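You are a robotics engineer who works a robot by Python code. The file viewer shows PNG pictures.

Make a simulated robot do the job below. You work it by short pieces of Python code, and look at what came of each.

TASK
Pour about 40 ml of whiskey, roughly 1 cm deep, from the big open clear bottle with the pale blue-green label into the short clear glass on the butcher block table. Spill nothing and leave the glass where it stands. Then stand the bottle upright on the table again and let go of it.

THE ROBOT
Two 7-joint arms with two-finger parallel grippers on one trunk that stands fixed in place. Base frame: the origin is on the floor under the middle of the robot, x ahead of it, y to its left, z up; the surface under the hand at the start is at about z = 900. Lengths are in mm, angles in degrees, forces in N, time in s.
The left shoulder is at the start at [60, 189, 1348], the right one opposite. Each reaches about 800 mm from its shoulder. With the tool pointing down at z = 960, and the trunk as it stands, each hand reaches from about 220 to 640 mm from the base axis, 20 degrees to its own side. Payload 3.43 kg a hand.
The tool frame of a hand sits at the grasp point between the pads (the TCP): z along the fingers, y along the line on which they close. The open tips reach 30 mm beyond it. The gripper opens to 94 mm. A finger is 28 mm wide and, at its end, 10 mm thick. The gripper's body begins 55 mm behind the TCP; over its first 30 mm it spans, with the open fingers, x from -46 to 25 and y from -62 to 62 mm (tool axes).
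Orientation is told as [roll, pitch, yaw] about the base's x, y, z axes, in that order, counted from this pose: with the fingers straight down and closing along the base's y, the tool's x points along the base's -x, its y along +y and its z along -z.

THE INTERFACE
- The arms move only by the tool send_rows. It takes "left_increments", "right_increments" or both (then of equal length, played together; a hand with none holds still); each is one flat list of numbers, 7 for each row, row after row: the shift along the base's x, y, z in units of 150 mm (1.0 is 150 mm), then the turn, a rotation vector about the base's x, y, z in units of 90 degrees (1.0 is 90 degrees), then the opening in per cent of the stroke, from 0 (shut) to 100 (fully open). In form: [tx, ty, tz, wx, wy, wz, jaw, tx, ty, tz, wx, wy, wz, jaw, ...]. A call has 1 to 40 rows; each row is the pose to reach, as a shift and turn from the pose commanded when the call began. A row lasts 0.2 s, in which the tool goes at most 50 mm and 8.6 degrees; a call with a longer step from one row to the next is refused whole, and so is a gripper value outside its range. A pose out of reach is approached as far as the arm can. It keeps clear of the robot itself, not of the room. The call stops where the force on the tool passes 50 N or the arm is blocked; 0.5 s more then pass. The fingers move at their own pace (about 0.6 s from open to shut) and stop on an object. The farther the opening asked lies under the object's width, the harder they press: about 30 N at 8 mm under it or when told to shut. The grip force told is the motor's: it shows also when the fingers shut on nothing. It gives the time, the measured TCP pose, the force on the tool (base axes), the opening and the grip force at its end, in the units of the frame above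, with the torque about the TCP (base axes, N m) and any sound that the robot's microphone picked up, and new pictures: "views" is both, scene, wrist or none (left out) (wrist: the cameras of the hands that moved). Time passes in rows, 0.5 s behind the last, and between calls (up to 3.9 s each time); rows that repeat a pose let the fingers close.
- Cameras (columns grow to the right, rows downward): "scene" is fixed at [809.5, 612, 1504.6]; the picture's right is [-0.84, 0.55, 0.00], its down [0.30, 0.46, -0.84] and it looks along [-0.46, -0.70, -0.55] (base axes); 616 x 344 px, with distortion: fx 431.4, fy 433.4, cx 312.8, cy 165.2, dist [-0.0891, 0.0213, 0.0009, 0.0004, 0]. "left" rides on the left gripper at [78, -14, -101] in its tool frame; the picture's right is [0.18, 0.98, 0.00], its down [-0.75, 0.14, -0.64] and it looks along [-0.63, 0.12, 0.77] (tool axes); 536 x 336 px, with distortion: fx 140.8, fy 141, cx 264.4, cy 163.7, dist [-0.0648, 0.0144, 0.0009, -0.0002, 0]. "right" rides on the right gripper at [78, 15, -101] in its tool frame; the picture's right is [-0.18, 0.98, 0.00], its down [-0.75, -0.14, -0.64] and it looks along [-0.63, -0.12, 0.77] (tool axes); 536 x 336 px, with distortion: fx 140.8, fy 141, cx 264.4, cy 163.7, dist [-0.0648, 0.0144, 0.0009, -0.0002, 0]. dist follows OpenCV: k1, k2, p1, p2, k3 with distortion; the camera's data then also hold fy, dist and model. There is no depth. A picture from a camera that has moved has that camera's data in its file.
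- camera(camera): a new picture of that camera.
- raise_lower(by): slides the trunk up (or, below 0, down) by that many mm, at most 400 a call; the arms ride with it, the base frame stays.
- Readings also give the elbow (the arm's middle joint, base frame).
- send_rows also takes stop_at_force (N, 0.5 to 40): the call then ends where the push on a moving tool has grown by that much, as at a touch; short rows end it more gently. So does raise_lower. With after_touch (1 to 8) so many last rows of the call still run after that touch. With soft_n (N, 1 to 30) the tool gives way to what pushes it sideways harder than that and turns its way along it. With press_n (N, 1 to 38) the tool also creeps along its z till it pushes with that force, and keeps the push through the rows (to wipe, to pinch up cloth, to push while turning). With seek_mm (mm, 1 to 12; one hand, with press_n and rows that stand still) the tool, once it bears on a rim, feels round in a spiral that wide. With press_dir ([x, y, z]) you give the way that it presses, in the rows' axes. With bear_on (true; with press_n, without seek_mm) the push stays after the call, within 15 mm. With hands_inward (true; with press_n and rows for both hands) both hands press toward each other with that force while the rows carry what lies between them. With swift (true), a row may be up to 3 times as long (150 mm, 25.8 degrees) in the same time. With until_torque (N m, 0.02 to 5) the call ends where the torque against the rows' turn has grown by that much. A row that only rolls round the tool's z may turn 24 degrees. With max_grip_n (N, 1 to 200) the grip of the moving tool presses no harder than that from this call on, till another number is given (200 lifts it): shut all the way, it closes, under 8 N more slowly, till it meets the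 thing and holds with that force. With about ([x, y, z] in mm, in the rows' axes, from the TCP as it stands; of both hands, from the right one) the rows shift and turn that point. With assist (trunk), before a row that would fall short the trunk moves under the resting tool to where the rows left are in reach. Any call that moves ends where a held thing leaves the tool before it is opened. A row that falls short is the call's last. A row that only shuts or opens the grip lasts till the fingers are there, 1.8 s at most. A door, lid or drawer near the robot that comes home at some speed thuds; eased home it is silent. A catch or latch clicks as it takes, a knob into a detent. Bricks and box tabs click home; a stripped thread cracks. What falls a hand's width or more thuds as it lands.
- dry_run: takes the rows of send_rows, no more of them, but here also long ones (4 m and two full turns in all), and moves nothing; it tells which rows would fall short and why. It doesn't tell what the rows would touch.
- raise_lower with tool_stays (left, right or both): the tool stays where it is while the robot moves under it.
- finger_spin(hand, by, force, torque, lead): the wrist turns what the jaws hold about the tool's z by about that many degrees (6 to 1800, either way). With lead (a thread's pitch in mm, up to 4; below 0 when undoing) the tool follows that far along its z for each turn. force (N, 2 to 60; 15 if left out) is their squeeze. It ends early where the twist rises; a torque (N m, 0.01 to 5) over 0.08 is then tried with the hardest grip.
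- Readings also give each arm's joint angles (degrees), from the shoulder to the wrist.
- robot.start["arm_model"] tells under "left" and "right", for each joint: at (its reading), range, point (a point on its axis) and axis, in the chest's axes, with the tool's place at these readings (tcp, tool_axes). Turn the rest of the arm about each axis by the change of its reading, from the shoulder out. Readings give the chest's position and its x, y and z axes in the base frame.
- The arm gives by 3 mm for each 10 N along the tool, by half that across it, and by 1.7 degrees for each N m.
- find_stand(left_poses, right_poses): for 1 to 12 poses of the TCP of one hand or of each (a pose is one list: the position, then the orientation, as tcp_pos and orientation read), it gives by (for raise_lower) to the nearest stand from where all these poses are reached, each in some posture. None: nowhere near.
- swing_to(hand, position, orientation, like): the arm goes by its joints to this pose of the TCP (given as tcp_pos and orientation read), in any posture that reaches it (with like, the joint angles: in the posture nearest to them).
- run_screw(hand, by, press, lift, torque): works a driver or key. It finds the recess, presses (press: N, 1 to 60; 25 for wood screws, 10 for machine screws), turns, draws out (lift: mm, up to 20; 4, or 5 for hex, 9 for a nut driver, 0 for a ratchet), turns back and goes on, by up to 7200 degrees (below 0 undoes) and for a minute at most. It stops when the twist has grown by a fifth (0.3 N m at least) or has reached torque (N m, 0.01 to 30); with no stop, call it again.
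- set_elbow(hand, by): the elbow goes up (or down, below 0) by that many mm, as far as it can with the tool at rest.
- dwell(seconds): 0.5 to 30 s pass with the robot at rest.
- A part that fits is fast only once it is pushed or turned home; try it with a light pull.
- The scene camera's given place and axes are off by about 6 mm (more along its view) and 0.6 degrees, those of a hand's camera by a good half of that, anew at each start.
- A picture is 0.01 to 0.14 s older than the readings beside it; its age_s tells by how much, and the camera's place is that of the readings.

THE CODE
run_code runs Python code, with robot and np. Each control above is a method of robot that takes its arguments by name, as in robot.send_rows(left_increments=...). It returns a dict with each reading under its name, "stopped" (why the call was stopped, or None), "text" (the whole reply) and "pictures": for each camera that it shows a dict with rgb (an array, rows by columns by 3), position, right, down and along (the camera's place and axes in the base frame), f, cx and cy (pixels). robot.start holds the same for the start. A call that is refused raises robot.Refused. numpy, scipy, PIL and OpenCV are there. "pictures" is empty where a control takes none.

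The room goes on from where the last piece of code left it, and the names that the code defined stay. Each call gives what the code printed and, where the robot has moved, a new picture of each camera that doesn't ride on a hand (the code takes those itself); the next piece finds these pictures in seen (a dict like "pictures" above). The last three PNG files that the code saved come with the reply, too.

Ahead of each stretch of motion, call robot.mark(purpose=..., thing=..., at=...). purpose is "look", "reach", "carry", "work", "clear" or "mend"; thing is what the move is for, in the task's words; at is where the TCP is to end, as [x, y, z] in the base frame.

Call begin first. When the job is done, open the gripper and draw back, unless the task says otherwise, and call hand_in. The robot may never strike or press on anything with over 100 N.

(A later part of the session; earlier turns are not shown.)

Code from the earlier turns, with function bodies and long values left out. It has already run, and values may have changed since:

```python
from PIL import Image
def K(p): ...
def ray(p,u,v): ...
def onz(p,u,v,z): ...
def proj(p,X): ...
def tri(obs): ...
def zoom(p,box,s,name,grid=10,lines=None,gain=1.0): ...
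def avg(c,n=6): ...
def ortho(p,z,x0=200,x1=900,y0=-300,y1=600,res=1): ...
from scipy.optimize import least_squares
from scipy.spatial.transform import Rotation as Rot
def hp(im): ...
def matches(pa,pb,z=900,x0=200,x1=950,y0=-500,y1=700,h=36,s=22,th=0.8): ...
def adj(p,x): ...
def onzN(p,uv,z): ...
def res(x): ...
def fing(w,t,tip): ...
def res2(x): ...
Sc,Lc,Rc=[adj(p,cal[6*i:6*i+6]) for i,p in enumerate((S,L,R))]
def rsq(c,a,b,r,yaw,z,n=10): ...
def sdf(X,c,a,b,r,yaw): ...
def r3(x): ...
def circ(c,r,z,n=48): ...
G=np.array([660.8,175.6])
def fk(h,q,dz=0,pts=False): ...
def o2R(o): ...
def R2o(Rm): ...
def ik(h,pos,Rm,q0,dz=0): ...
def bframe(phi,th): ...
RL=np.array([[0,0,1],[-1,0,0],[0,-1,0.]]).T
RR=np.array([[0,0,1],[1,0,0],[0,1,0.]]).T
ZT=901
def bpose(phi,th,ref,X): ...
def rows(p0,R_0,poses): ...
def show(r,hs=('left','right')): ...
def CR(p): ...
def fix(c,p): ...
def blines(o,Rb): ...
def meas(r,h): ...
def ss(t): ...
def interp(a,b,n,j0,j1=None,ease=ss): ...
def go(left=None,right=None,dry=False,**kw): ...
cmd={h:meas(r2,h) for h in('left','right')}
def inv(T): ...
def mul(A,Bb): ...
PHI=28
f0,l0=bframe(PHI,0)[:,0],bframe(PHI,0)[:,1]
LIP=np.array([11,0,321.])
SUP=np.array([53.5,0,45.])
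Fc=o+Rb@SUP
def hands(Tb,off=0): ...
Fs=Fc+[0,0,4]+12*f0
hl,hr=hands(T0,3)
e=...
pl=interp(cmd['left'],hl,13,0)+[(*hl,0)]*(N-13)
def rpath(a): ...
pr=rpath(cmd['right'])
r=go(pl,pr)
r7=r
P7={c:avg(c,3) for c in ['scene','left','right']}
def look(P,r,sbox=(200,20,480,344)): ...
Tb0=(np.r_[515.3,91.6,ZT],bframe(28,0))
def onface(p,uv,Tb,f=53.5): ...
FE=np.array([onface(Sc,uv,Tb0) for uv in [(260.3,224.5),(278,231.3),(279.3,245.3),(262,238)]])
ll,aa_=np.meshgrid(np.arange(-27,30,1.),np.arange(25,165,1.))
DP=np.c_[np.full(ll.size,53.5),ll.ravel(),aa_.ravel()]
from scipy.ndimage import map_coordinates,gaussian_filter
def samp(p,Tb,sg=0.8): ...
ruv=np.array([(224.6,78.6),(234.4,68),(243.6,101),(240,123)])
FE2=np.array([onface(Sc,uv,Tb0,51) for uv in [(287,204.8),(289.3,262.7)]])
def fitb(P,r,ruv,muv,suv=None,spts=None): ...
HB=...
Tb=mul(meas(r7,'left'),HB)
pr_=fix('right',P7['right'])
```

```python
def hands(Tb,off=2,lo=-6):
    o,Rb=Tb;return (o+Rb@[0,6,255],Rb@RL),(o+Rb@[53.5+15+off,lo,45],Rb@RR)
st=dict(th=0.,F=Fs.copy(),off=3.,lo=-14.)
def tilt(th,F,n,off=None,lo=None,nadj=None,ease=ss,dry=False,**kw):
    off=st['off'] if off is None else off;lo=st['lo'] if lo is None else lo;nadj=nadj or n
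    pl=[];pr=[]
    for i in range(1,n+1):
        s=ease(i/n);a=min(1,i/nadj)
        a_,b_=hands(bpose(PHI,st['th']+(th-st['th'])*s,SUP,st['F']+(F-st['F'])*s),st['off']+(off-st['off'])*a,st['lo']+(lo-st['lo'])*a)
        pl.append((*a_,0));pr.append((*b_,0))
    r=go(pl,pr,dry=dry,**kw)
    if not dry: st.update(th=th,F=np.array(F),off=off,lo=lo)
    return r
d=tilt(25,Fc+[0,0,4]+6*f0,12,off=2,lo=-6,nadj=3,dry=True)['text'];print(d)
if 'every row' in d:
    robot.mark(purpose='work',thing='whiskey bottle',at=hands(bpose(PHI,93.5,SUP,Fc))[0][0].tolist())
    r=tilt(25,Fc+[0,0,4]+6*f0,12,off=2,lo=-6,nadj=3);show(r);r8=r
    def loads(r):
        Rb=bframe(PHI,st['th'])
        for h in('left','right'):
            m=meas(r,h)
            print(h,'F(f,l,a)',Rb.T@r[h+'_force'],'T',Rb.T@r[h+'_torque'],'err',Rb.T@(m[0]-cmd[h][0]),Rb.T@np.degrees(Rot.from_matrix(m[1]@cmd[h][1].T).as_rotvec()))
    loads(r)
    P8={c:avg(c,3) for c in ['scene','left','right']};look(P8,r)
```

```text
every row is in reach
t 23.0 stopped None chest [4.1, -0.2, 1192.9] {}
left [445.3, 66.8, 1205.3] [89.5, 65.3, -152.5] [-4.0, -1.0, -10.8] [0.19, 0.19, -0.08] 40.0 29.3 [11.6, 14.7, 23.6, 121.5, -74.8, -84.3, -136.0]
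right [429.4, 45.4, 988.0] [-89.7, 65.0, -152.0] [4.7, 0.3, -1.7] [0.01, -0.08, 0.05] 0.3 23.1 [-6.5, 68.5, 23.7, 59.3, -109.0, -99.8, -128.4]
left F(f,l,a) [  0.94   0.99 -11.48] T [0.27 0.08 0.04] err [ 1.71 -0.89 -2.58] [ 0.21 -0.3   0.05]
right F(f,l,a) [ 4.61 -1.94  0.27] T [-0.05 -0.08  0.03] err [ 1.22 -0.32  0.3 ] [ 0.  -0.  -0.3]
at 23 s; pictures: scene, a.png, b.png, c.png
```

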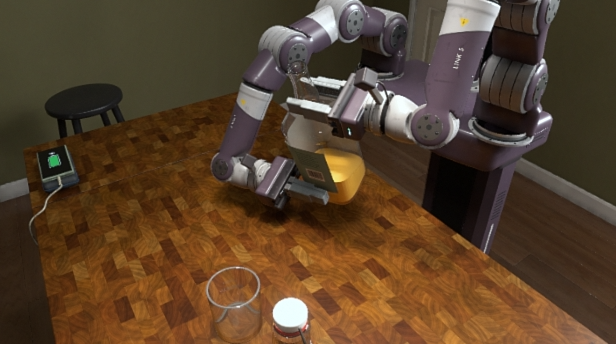

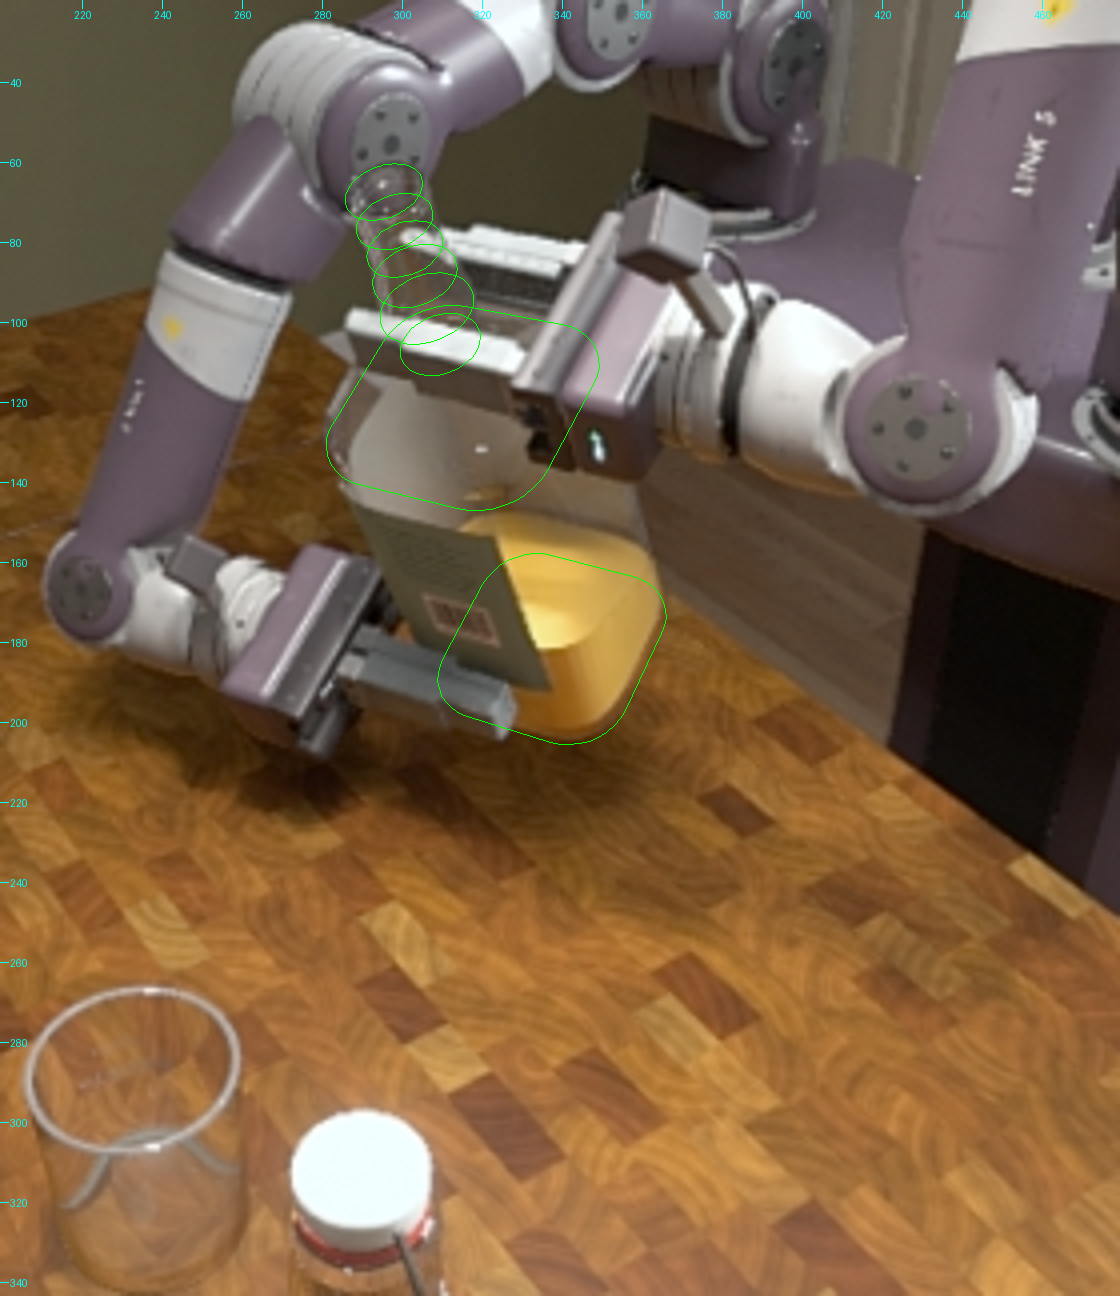

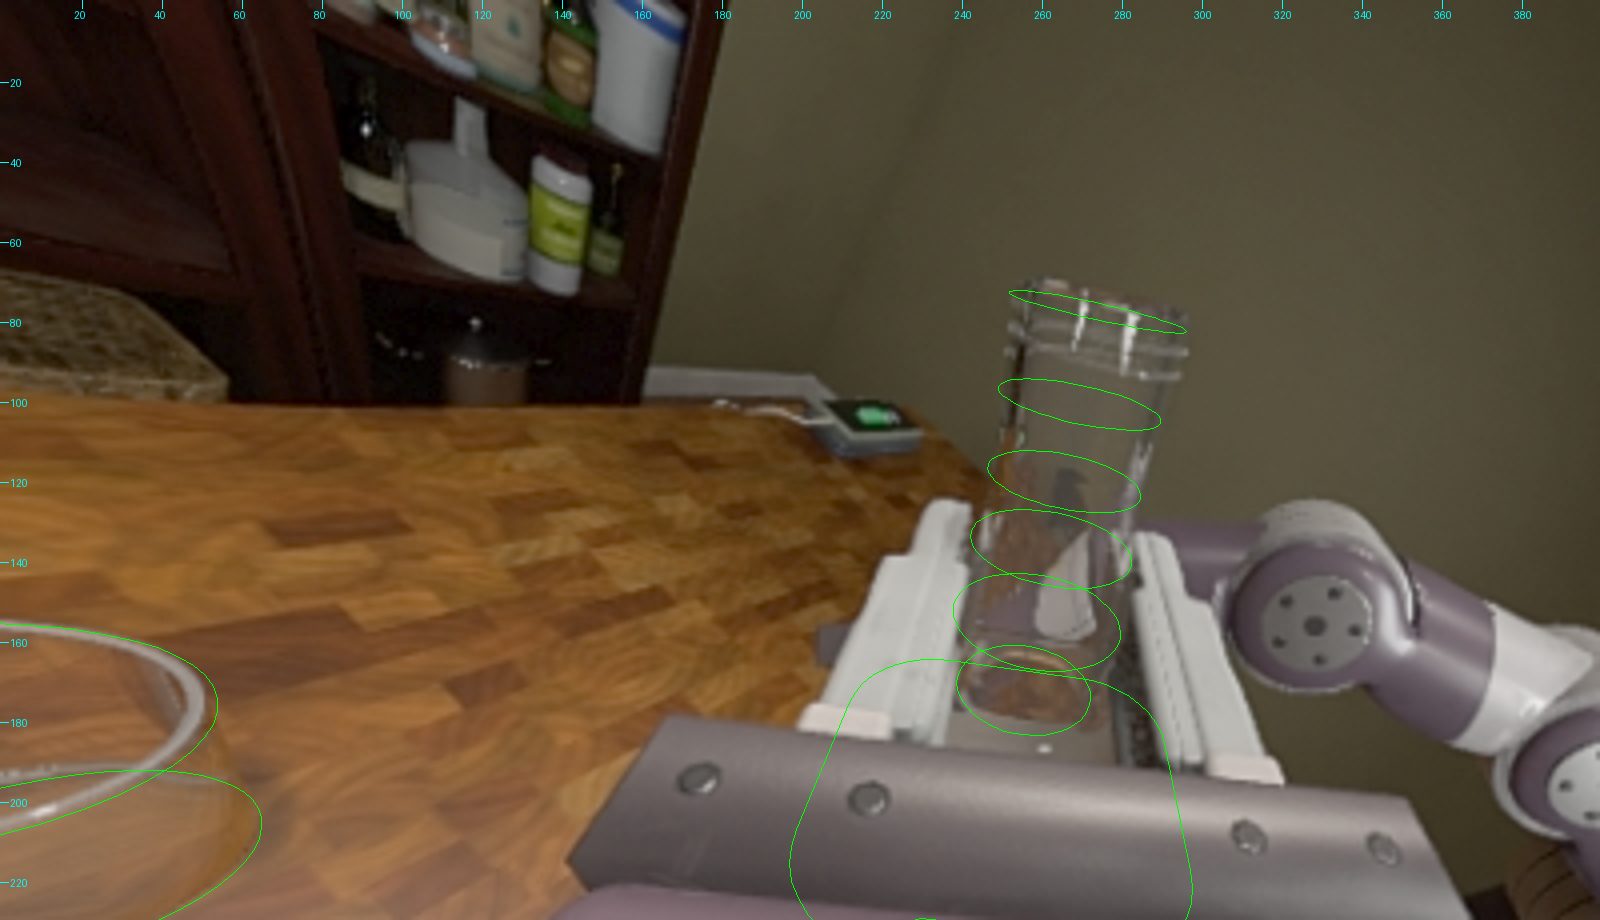

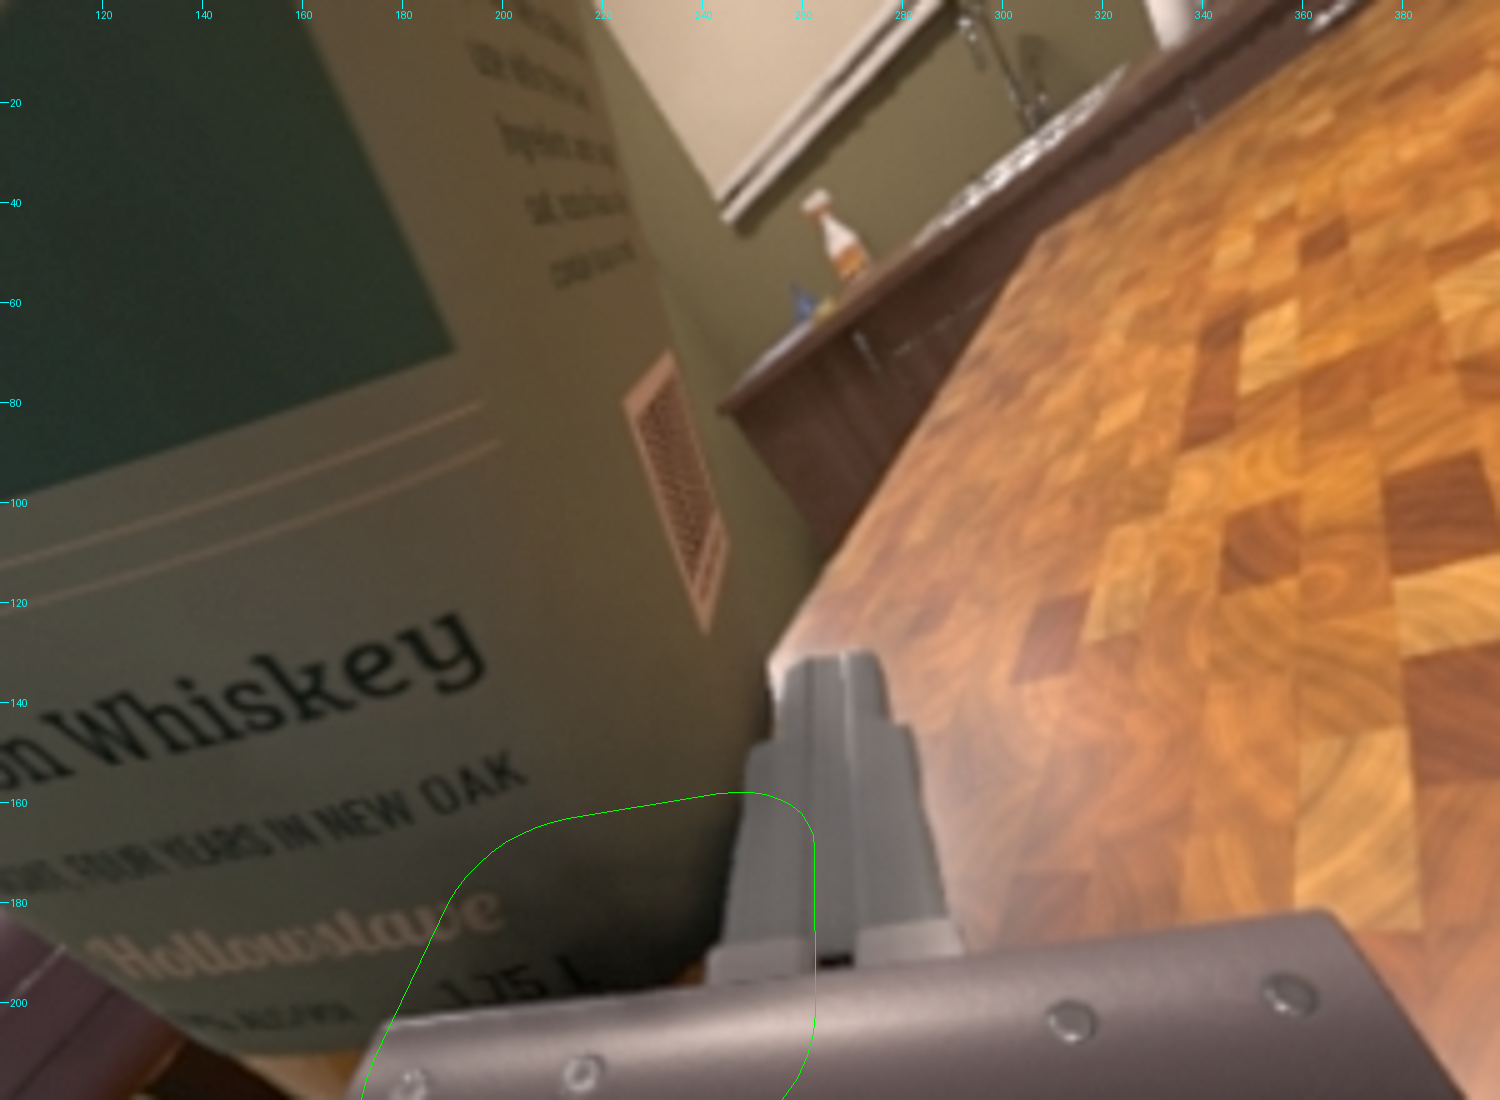

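```python
F1=Fc+6*l0+3*f0
d=tilt(84,F1,26,off=1.5,lo=-5,dry=True)['text'];print(d)
if 'every row' in d:
    r=tilt(84,F1,26,off=1.5,lo=-5);show(r);r9=r;loads(r)
    P9={c:avg(c,3) for c in ['scene','left','right']};look(P9,r,(170,100,400,344))
```

```text
every row is in reach
t 28.5 stopped None chest [5.1, 0.9, 1193.7] {}
left [585.2, 146.7, 1065.5] [90.3, 6.4, -152.1] [-0.9, -0.4, -3.5] [-0.06, -0.06, -0.04] 40.0 29.2 [18.2, 58.1, 13.6, 81.9, -81.2, -85.9, -70.5]
right [409.9, 44.7, 974.5] [-90.1, 6.0, -152.0] [0.2, 0.2, -8.6] [0.1, -0.15, 0.03] 0.3 23.6 [-6.7, 70.2, 20.7, 65.9, -109.7, -98.3, -74.5]
left F(f,l,a) [ 3.38  0.07 -1.34] T [ 0.03 -0.02 -0.08] err [ 1.24 -2.03  1.38] [ 0.1  -0.4  -0.31]
right F(f,l,a) [ 8.58  0.08 -0.63] T [-0.03 -0.18  0.02] err [0.55 1.21 0.31] [ 0.  -0.   0.1]
at 29 s; pictures: scene, a.png, b.png, c.png
```

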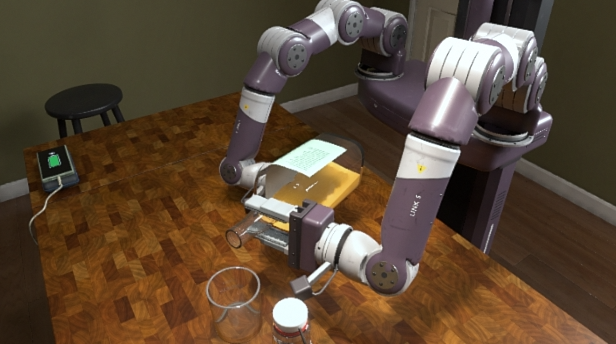

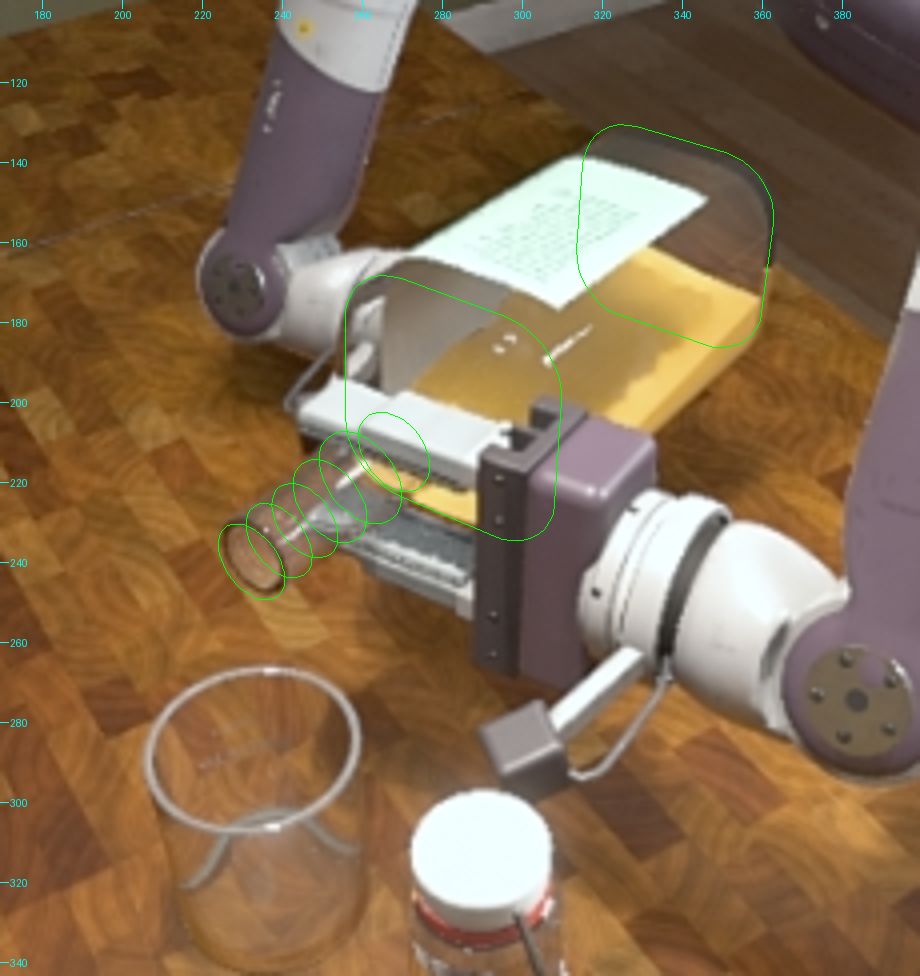

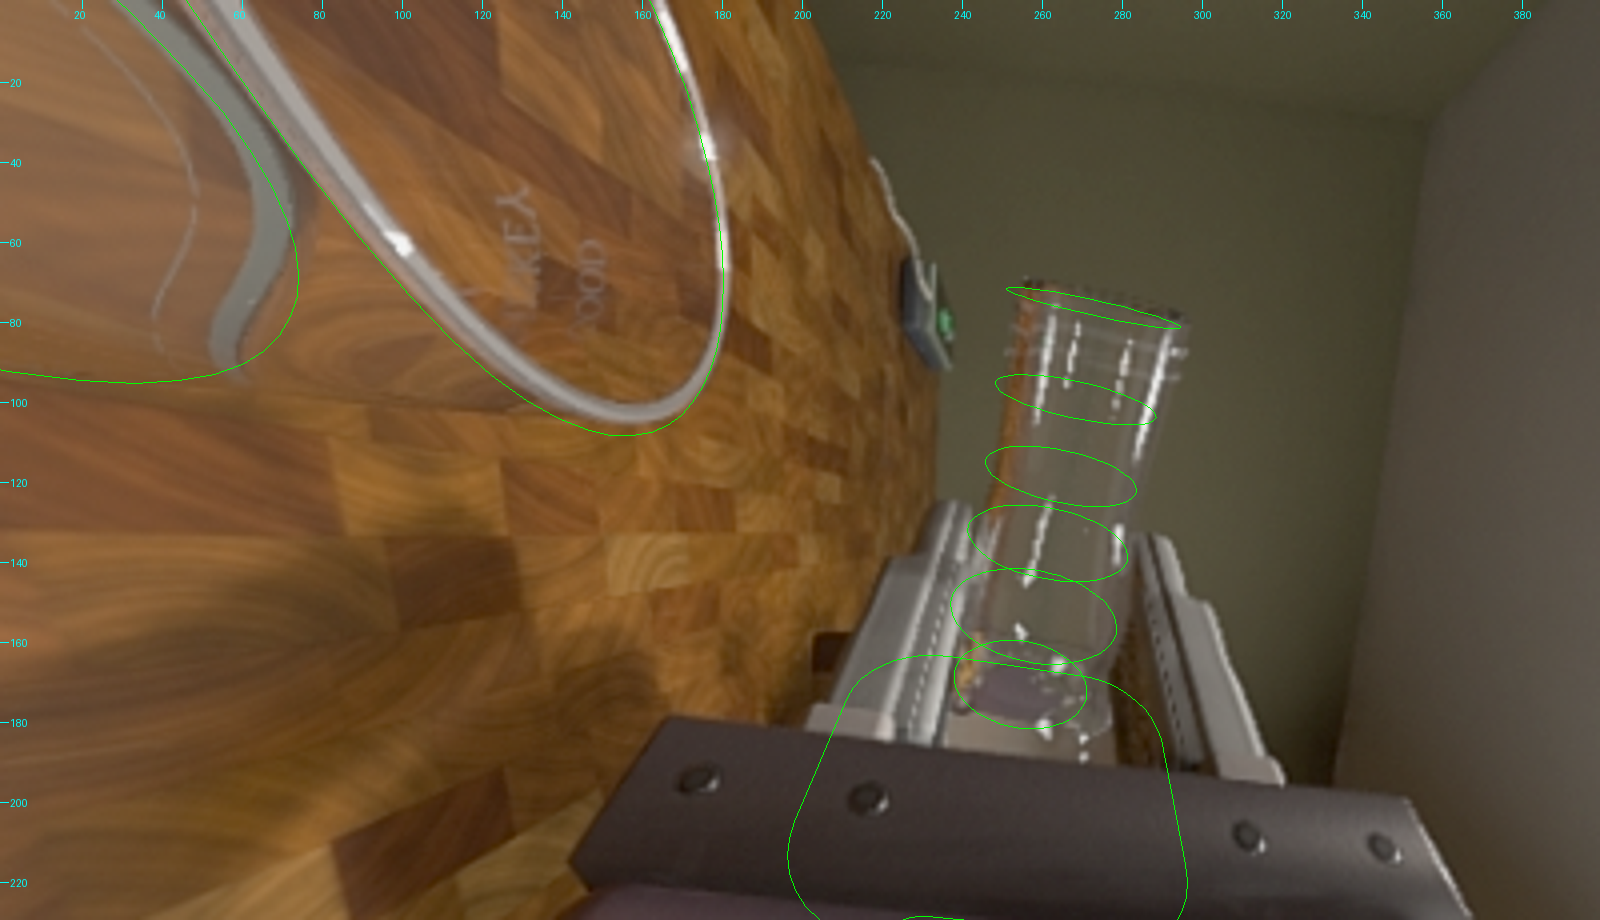

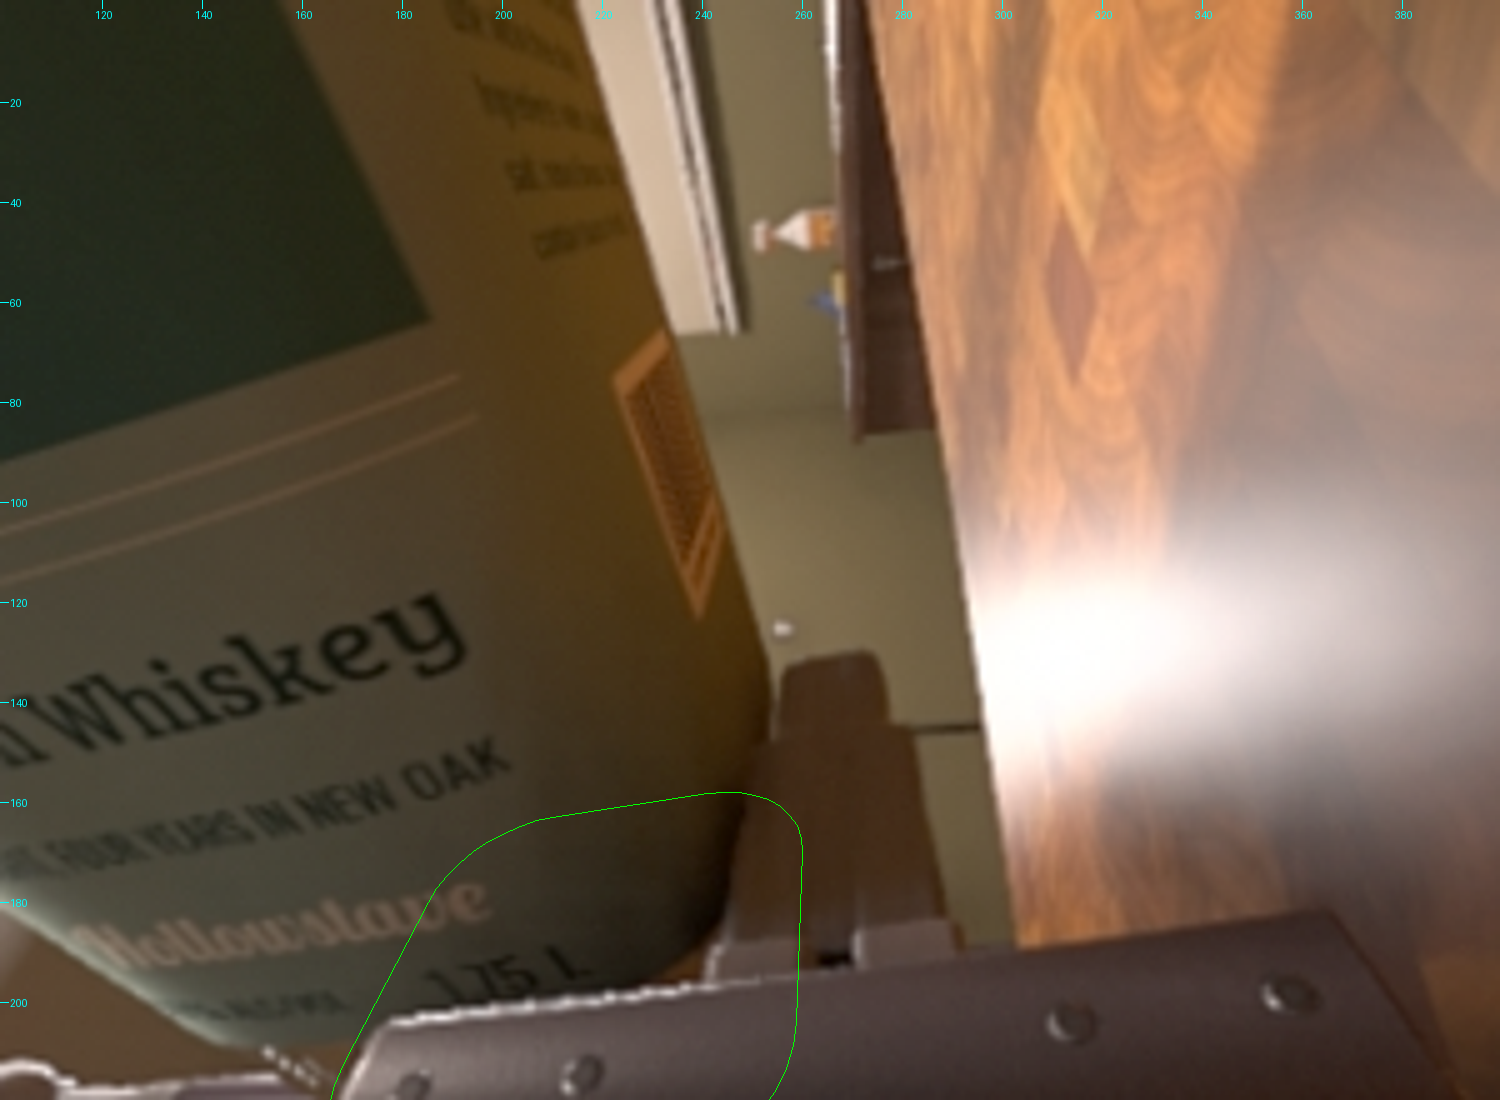

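```python
G=G+1.2*f0
Mo,e=tri([(fix('scene',P9['scene']),233,238.3),(fix('left',P9['left']),273.7,74)]);print(Mo,e,bframe(PHI,0).T@(Mo-np.r_[G,991]))
F2=F1+1*l0+0*f0+[0,0,-2]
r=tilt(90.5,F2,14);show(r);r10=r;loads(r)
P10={c:avg(c,4) for c in ['scene','left','right']}
def look2(P):
    zoom(P['scene'],(190,130,370,344),5,'a.png',gain=1.2,grid=10)
    zoom(P['left'],(0,0,330,200),5,'b.png',gain=1.4,grid=20)
look2(P10)
```

```text
Traceback (most recent call last):
  File "code24", line 2, in <module>
    G=G+1.2*f0
      ~^~~~~~~
ValueError: operands could not be broadcast together with shapes (2,) (3,)
at 29 s; pictures: none, as the robot has not moved
```

```python
G=G+1.2*f0[:2]
Mo,e=tri([(fix('scene',P9['scene']),233,238.3),(fix('left',P9['left']),273.7,74)]);rel=bframe(PHI,0).T@(Mo-np.r_[G,991]);print(Mo,e,rel)
assert abs(rel[1])<6 and -26<rel[0]<-12
F2=F1-rel[1]*l0+[0,0,-2]
r=tilt(90.5,F2,14);show(r);r10=r;loads(r)
P10={c:avg(c,4) for c in ['scene','left','right']}
def look2(P):
    zoom(P['scene'],(190,130,370,344),5,'a.png',gain=1.2,grid=10)
    zoom(P['left'],(0,0,330,200),5,'b.png',gain=1.4,grid=20)
look2(P10)
```

```text
[ 646.82  166.92 1073.9 ] [array([-0.7,  1.1]), array([1.2, 2.5])] [-17.62  -1.1   82.9 ]
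t 31.6 stopped None chest [5.1, 0.9, 1193.7] {}
left [589.8, 152.4, 1040.8] [90.4, -0.1, -151.7] [2.7, 1.0, -1.9] [-0.08, -0.05, -0.07] 40.0 28.9 [18.5, 63.0, 13.1, 78.2, -81.1, -86.2, -64.8]
right [407.9, 43.9, 970.9] [-89.8, 0.0, -151.9] [-1.5, -1.2, -8.8] [0.06, -0.17, 0.01] 0.3 23.7 [-6.6, 70.2, 20.6, 66.7, -110.1, -97.8, -69.0]
left F(f,l,a) [ 1.88 -0.38  2.87] T [ 0.07 -0.01 -0.09] err [ 0.28 -0.25  1.04] [-0.3 -0.4 -0.4]
right F(f,l,a) [ 8.82 -0.36 -1.81] T [-0.01 -0.18 -0.03] err [2.03 0.34 0.11] [-0.1 -0.5 -0.2]
at 32 s; pictures: scene, a.png, b.png
```

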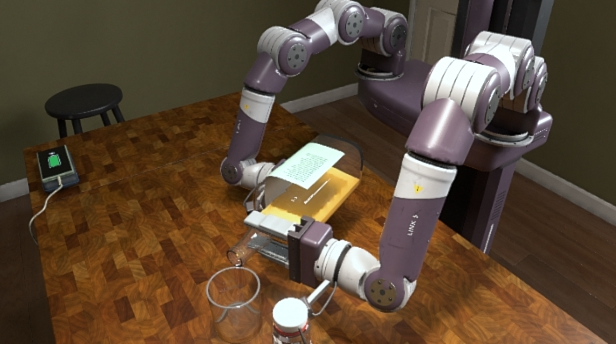

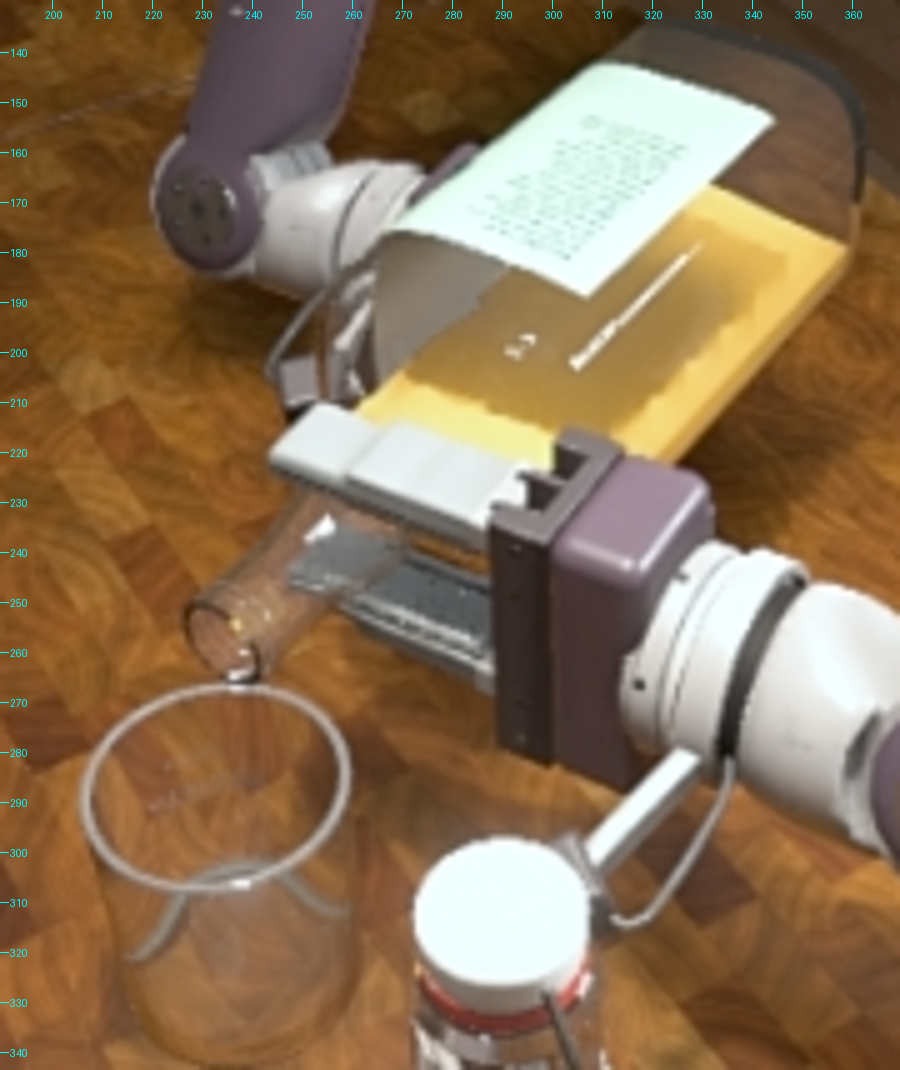

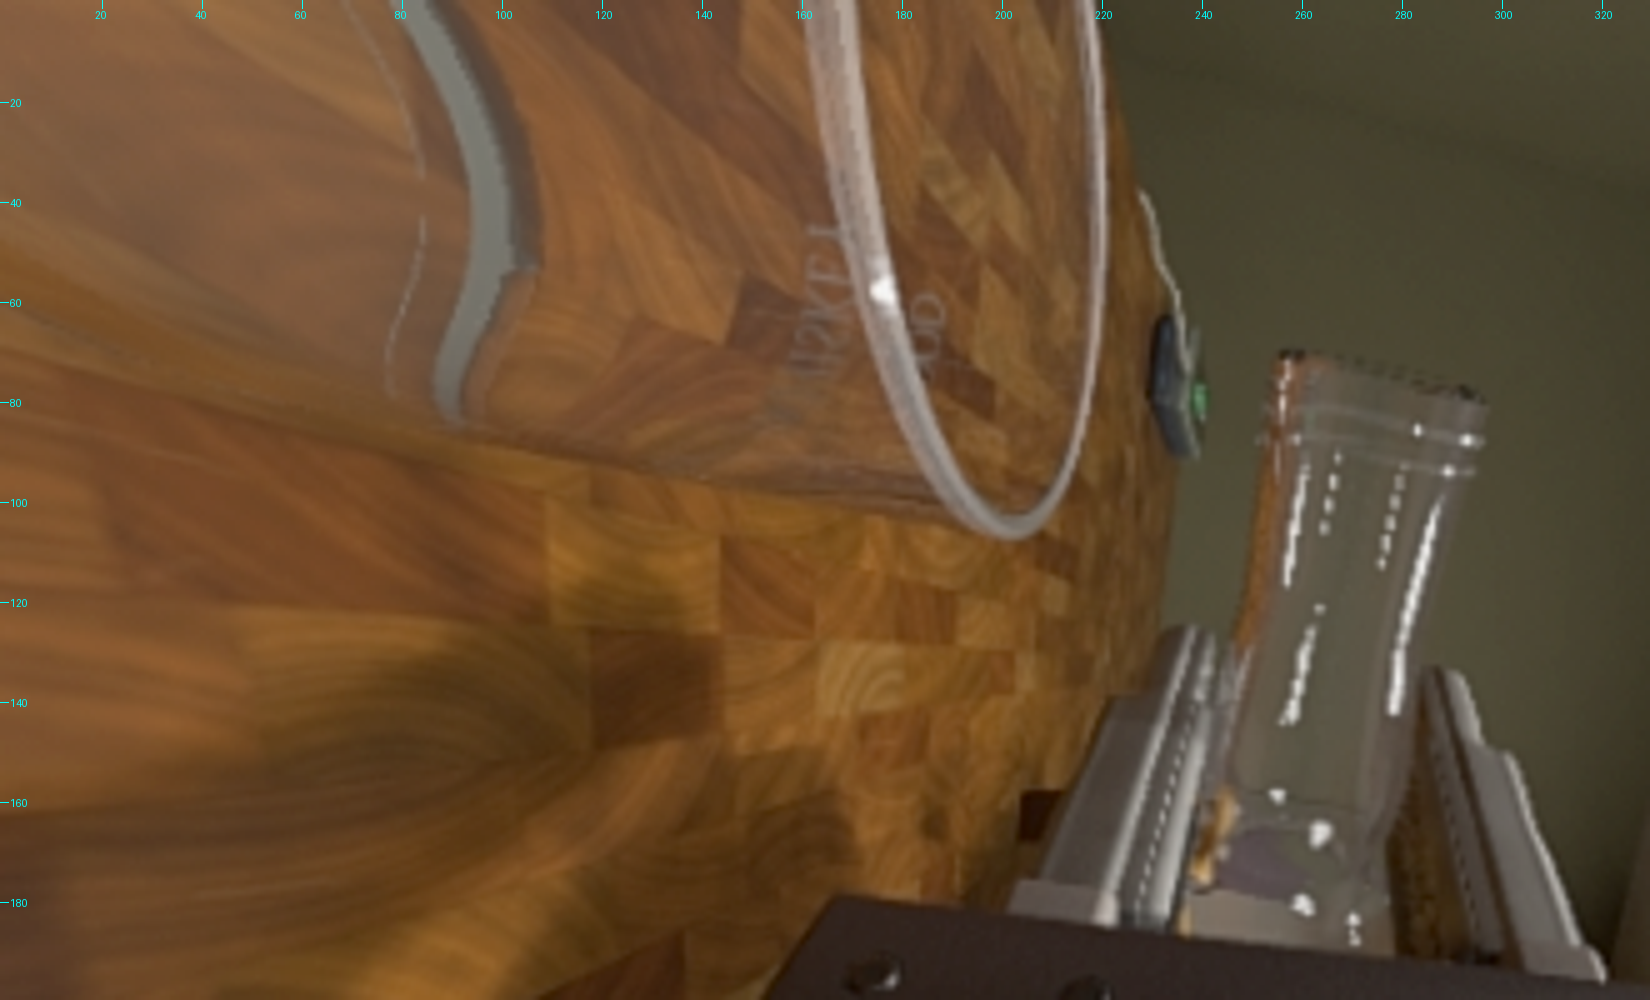

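```python
Tb=mul(meas(r10,'left'),HB);ps=fix('scene',P10['scene'])
for uv,l in [((357.5,180),50.5),((331,166.3),-50.5),((262,210.5),-50.5)]:
    d=Tb[1].T@ray(ps,*uv);o=Tb[1].T@(ps['position']-Tb[0]);X=o+d*(l-o[1])/d[1];print('liquid edge',X,(Tb[1]@X+Tb[0])[2])
print('lip',Tb[1]@LIP+Tb[0])
def sig(P):
    l=P['left']['rgb'].astype(float);s=P['scene']['rgb'].astype(float)
    a=l[45:80,245:251];w=((a[...,0]-a[...,2])>45).sum()/6
    g=s[312:332,226:250].mean((0,1))/s[300:340,150:200].mean((0,1))
    n=l[95:165,246:266];nk=((n[...,0]-n[...,2]>70)&(n[...,1]>90)).sum()
    return w,g,nk
w0,g0,n0=sig(P10);print(w0,g0,n0)
FR=[]
def act(r):
    return 90+np.degrees((r['right_tcp_pos'][2]+70-r['left_tcp_pos'][2])/210)
def rec(r,P):
    FR.append((r,P));w,g,nk=sig(P);print(r['time_s'],round(st['th'],2),round(act(r),2),'stream',round(w,1),g/g0,nk,r['stopped'],{k:v for k,v in r.items() if 'sound' in k or 'hear' in k});return w,g/g0,nk
robot.mark(purpose='work',thing='whiskey bottle',at=hands(bpose(PHI,93.5,SUP,F2))[0][0].tolist())
for th,n in [(91.4,3),(91.9,2)]+[(t,1) for t in np.arange(92.2,94.7,0.3)]:
    r=tilt(th,F2,n,ease=lambda t:t,views='both');P=r['pictures']
    w,g,nk=rec(r,P)
    if w>0.4 or abs(g-1)[:2].max()>0.12 or nk>n0+60 or r['stopped']: break
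if w>8:
    r=tilt(st['th']-1.5,F2,2,views='both');P=r['pictures'];rec(r,P)
look2(P)
```

```text
liquid edge [30.5  50.5   5.29] 1009.2104433309195
liquid edge [ 78.14 -50.5  -72.92] 962.6737686908197
liquid edge [ 24.95 -50.5  183.87] 1016.1763293398523
lip [ 652.28  173.31 1029.69]
0.0 [1.13 1.35 1.91] 0
32.7 91.4 91.06 stream 0.0 [0.99 1.   1.  ] 0 None {}
33.5 91.9 91.39 stream 0.0 [0.99 0.99 1.  ] 0 None {}
33.9 92.2 91.47 stream 0.0 [0.99 0.99 1.  ] 0 None {}
34.6 92.5 92.4 stream 0.0 [0.99 0.99 0.99] 0 None {}
35.1 92.8 92.92 stream 0.0 [0.98 0.99 1.  ] 0 None {}
35.7 93.1 93.08 stream 0.0 [0.98 0.99 1.  ] 0 None {}
36.5 93.4 93.9 stream 0.0 [0.98 0.99 1.  ] 0 None {}
37.2 93.7 93.77 stream 0.0 [0.98 0.99 1.  ] 0 None {}
37.9 94.0 93.49 stream 0.0 [0.98 0.99 1.  ] 0 None {}
38.7 94.3 93.98 stream 0.0 [0.98 0.99 1.  ] 0 None {}
39.4 94.6 94.12 stream 0.0 [0.98 0.99 1.  ] 0 None {}
at 39 s; pictures: scene, a.png, b.png
```

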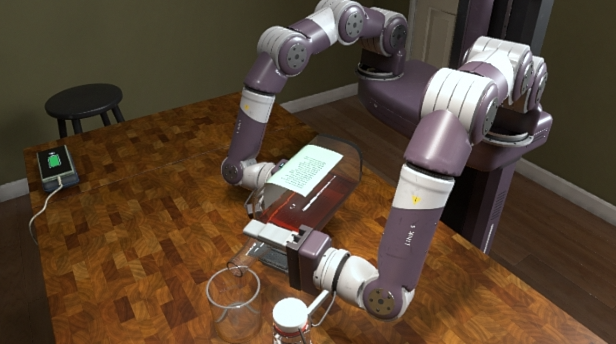

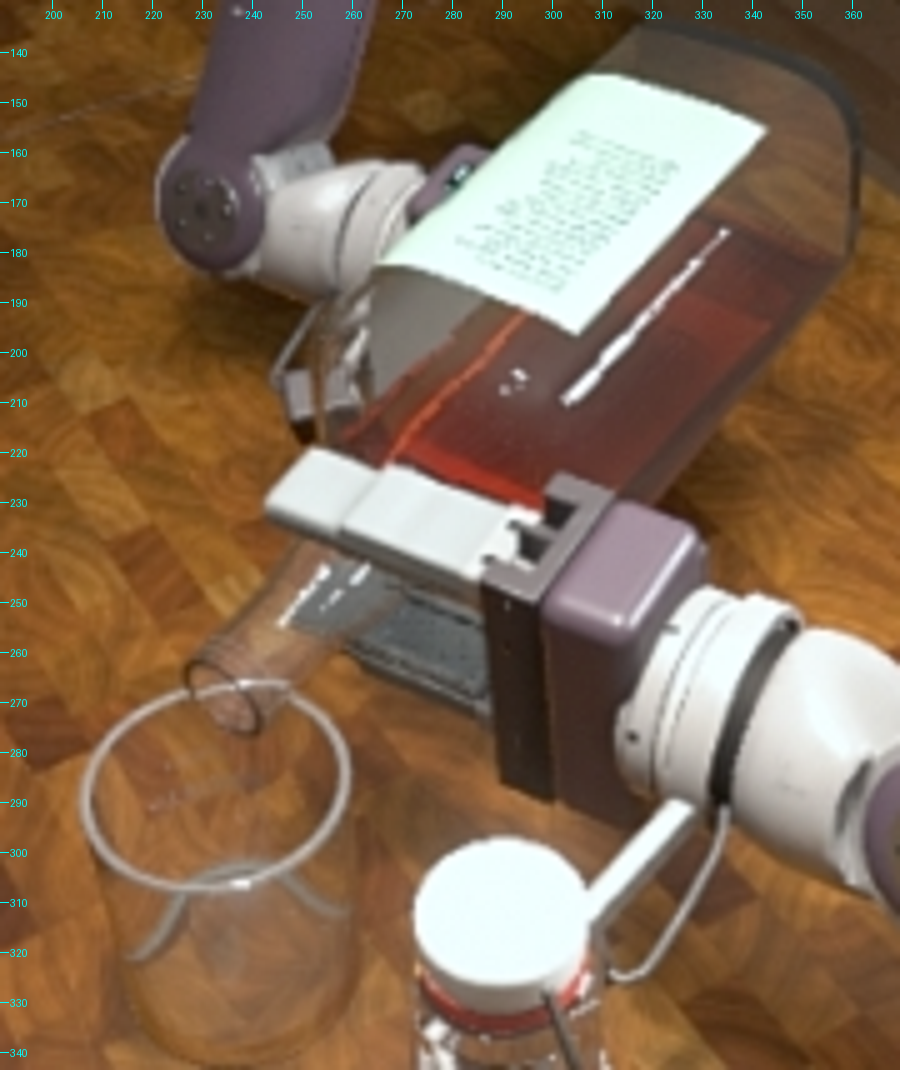

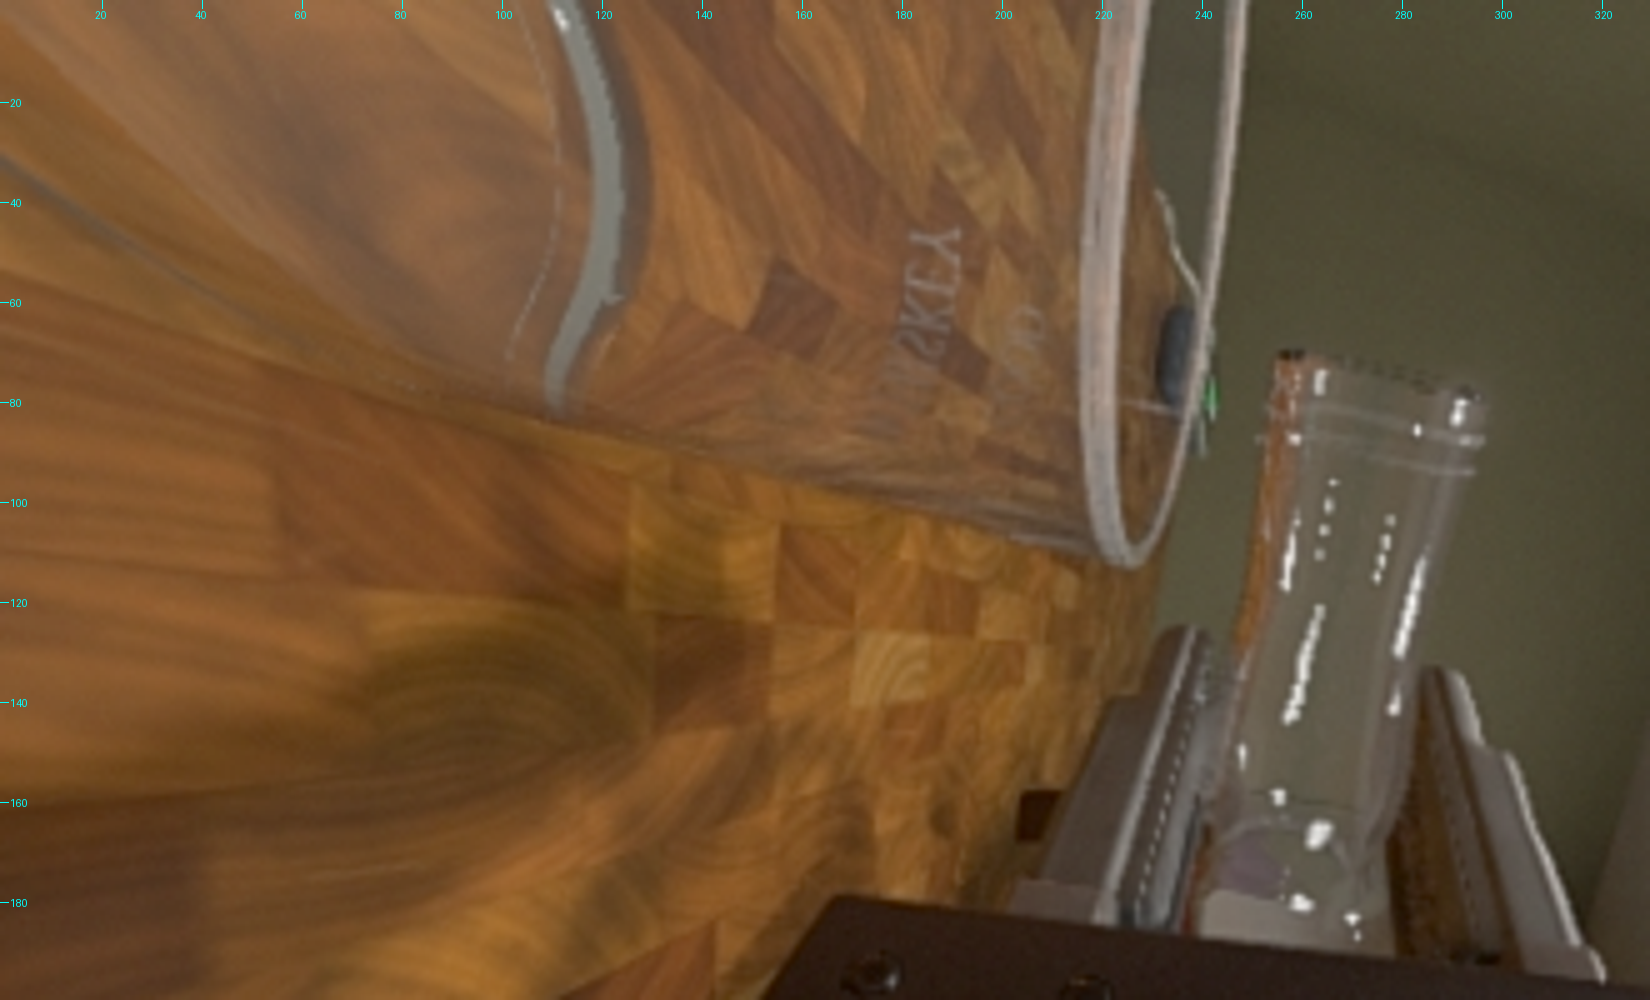

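```python
ims=[np.array(zoom(P['scene'],(195,130,370,344),2,'t.png',grid=0)) for r,P in FR]+[np.array(zoom(avg('scene',3),(195,130,370,344),2,'t.png',grid=0))]
Image.fromarray(np.vstack([np.hstack(ims[i:i+4]) for i in(0,4,8)])).save('t.png')
for r,P in FR: print(r['left_tcp_pos'],r['right_tcp_pos'],r['left_force'],r['right_force'],r['left_orientation'])
print(FR[-1][0]['text'])
P11={c:avg(c,4) for c in ['scene','left','right']}
zoom(P11['right'],(0,0,536,336),3,'a.png',gain=1.3,grid=50)
zoom(P11['left'],(210,40,310,200),7,'b.png',gain=1.4)
```

```text
[590.7, 153.2, 1037.3] [408.0, 43.8, 971.2] [2.2, 1.9, -4.0] [-2.7, -1.9, -8.5] [90.3, -0.8, -151.8]
[591.7, 153.1, 1036.1] [408.1, 43.6, 971.2] [3.2, 1.2, -5.1] [-3.0, -1.0, -9.0] [90.3, -1.3, -151.7]
[591.4, 153.0, 1036.1] [407.5, 43.8, 971.5] [3.0, 1.9, -4.8] [-2.3, -1.3, -7.8] [90.2, -1.3, -151.9]
[591.1, 154.3, 1033.4] [408.6, 44.2, 972.2] [4.5, 1.6, -3.3] [-4.5, -2.3, -8.5] [90.3, -2.0, -151.8]
[593.2, 154.3, 1031.6] [408.4, 44.2, 972.3] [2.5, 1.8, -2.6] [-1.9, -1.9, -8.7] [90.2, -2.7, -151.9]
[593.5, 154.3, 1030.6] [408.1, 43.8, 971.9] [1.6, 0.5, -4.2] [-0.9, -1.6, -7.8] [90.5, -2.6, -151.9]
[592.9, 153.4, 1028.9] [408.3, 44.6, 973.2] [-0.1, 0.9, -4.6] [0.5, 1.6, -8.8] [90.5, -2.9, -152.0]
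[593.9, 152.2, 1029.8] [407.9, 45.1, 973.6] [0.6, 1.4, -3.7] [-0.9, -1.4, -9.2] [90.3, -3.3, -152.1]
[591.8, 154.1, 1028.4] [406.3, 43.6, 971.2] [0.4, -1.4, -4.5] [0.3, 0.1, -9.0] [90.4, -3.5, -152.1]
[592.8, 154.4, 1026.8] [406.4, 44.1, 971.4] [-1.8, -1.2, -4.6] [0.7, 2.1, -8.2] [90.5, -3.9, -152.0]
[593.0, 155.0, 1026.4] [406.4, 44.1, 971.5] [-2.0, -1.8, -5.4] [1.9, 0.6, -7.9] [90.3, -4.1, -151.8]
time_s: 39.4
left_tcp_pos: [593.0, 155.0, 1026.4]
left_orientation: [90.3, -4.1, -151.8]
left_force: [-2.0, -1.8, -5.4]
left_torque: [-0.04, -0.21, 0.07]
left_finger_gap: 40.0
left_grasp_force: 29.0
left_joint angles: [18.7, 65.9, 12.6, 75.8, -81.3, -86.1, -60.7]
left_elbow: [351.6, 286.9, 1255.4]
right_tcp_pos: [406.4, 44.1, 971.5]
right_orientation: [-90.1, -4.3, -152.0]
right_force: [1.9, 0.6, -7.9]
right_torque: [0.05, -0.11, 0.03]
right_finger_gap: 0.3
right_grasp_force: 23.2
right_joint angles: [-6.7, 70.2, 20.4, 67.2, -109.8, -97.9, -65.1]
right_elbow: [365.8, -151.8, 1211.6]
left joints allow a turn about the tool's z of: [110.0, -230.0]
right joints allow a turn about the tool's z of: [240.0, -110.0]
trunk travel left (down, up): [-770.0, 220.0]
chest position: [5.2, 0.9, 1193.7]
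chest axes: [[1.0, 0.0, -0.0037], [0.0, 1.0, -0.0009], [0.0037, 0.0009, 1.0]]
at 40 s; pictures: t.png, a.png, b.png
```

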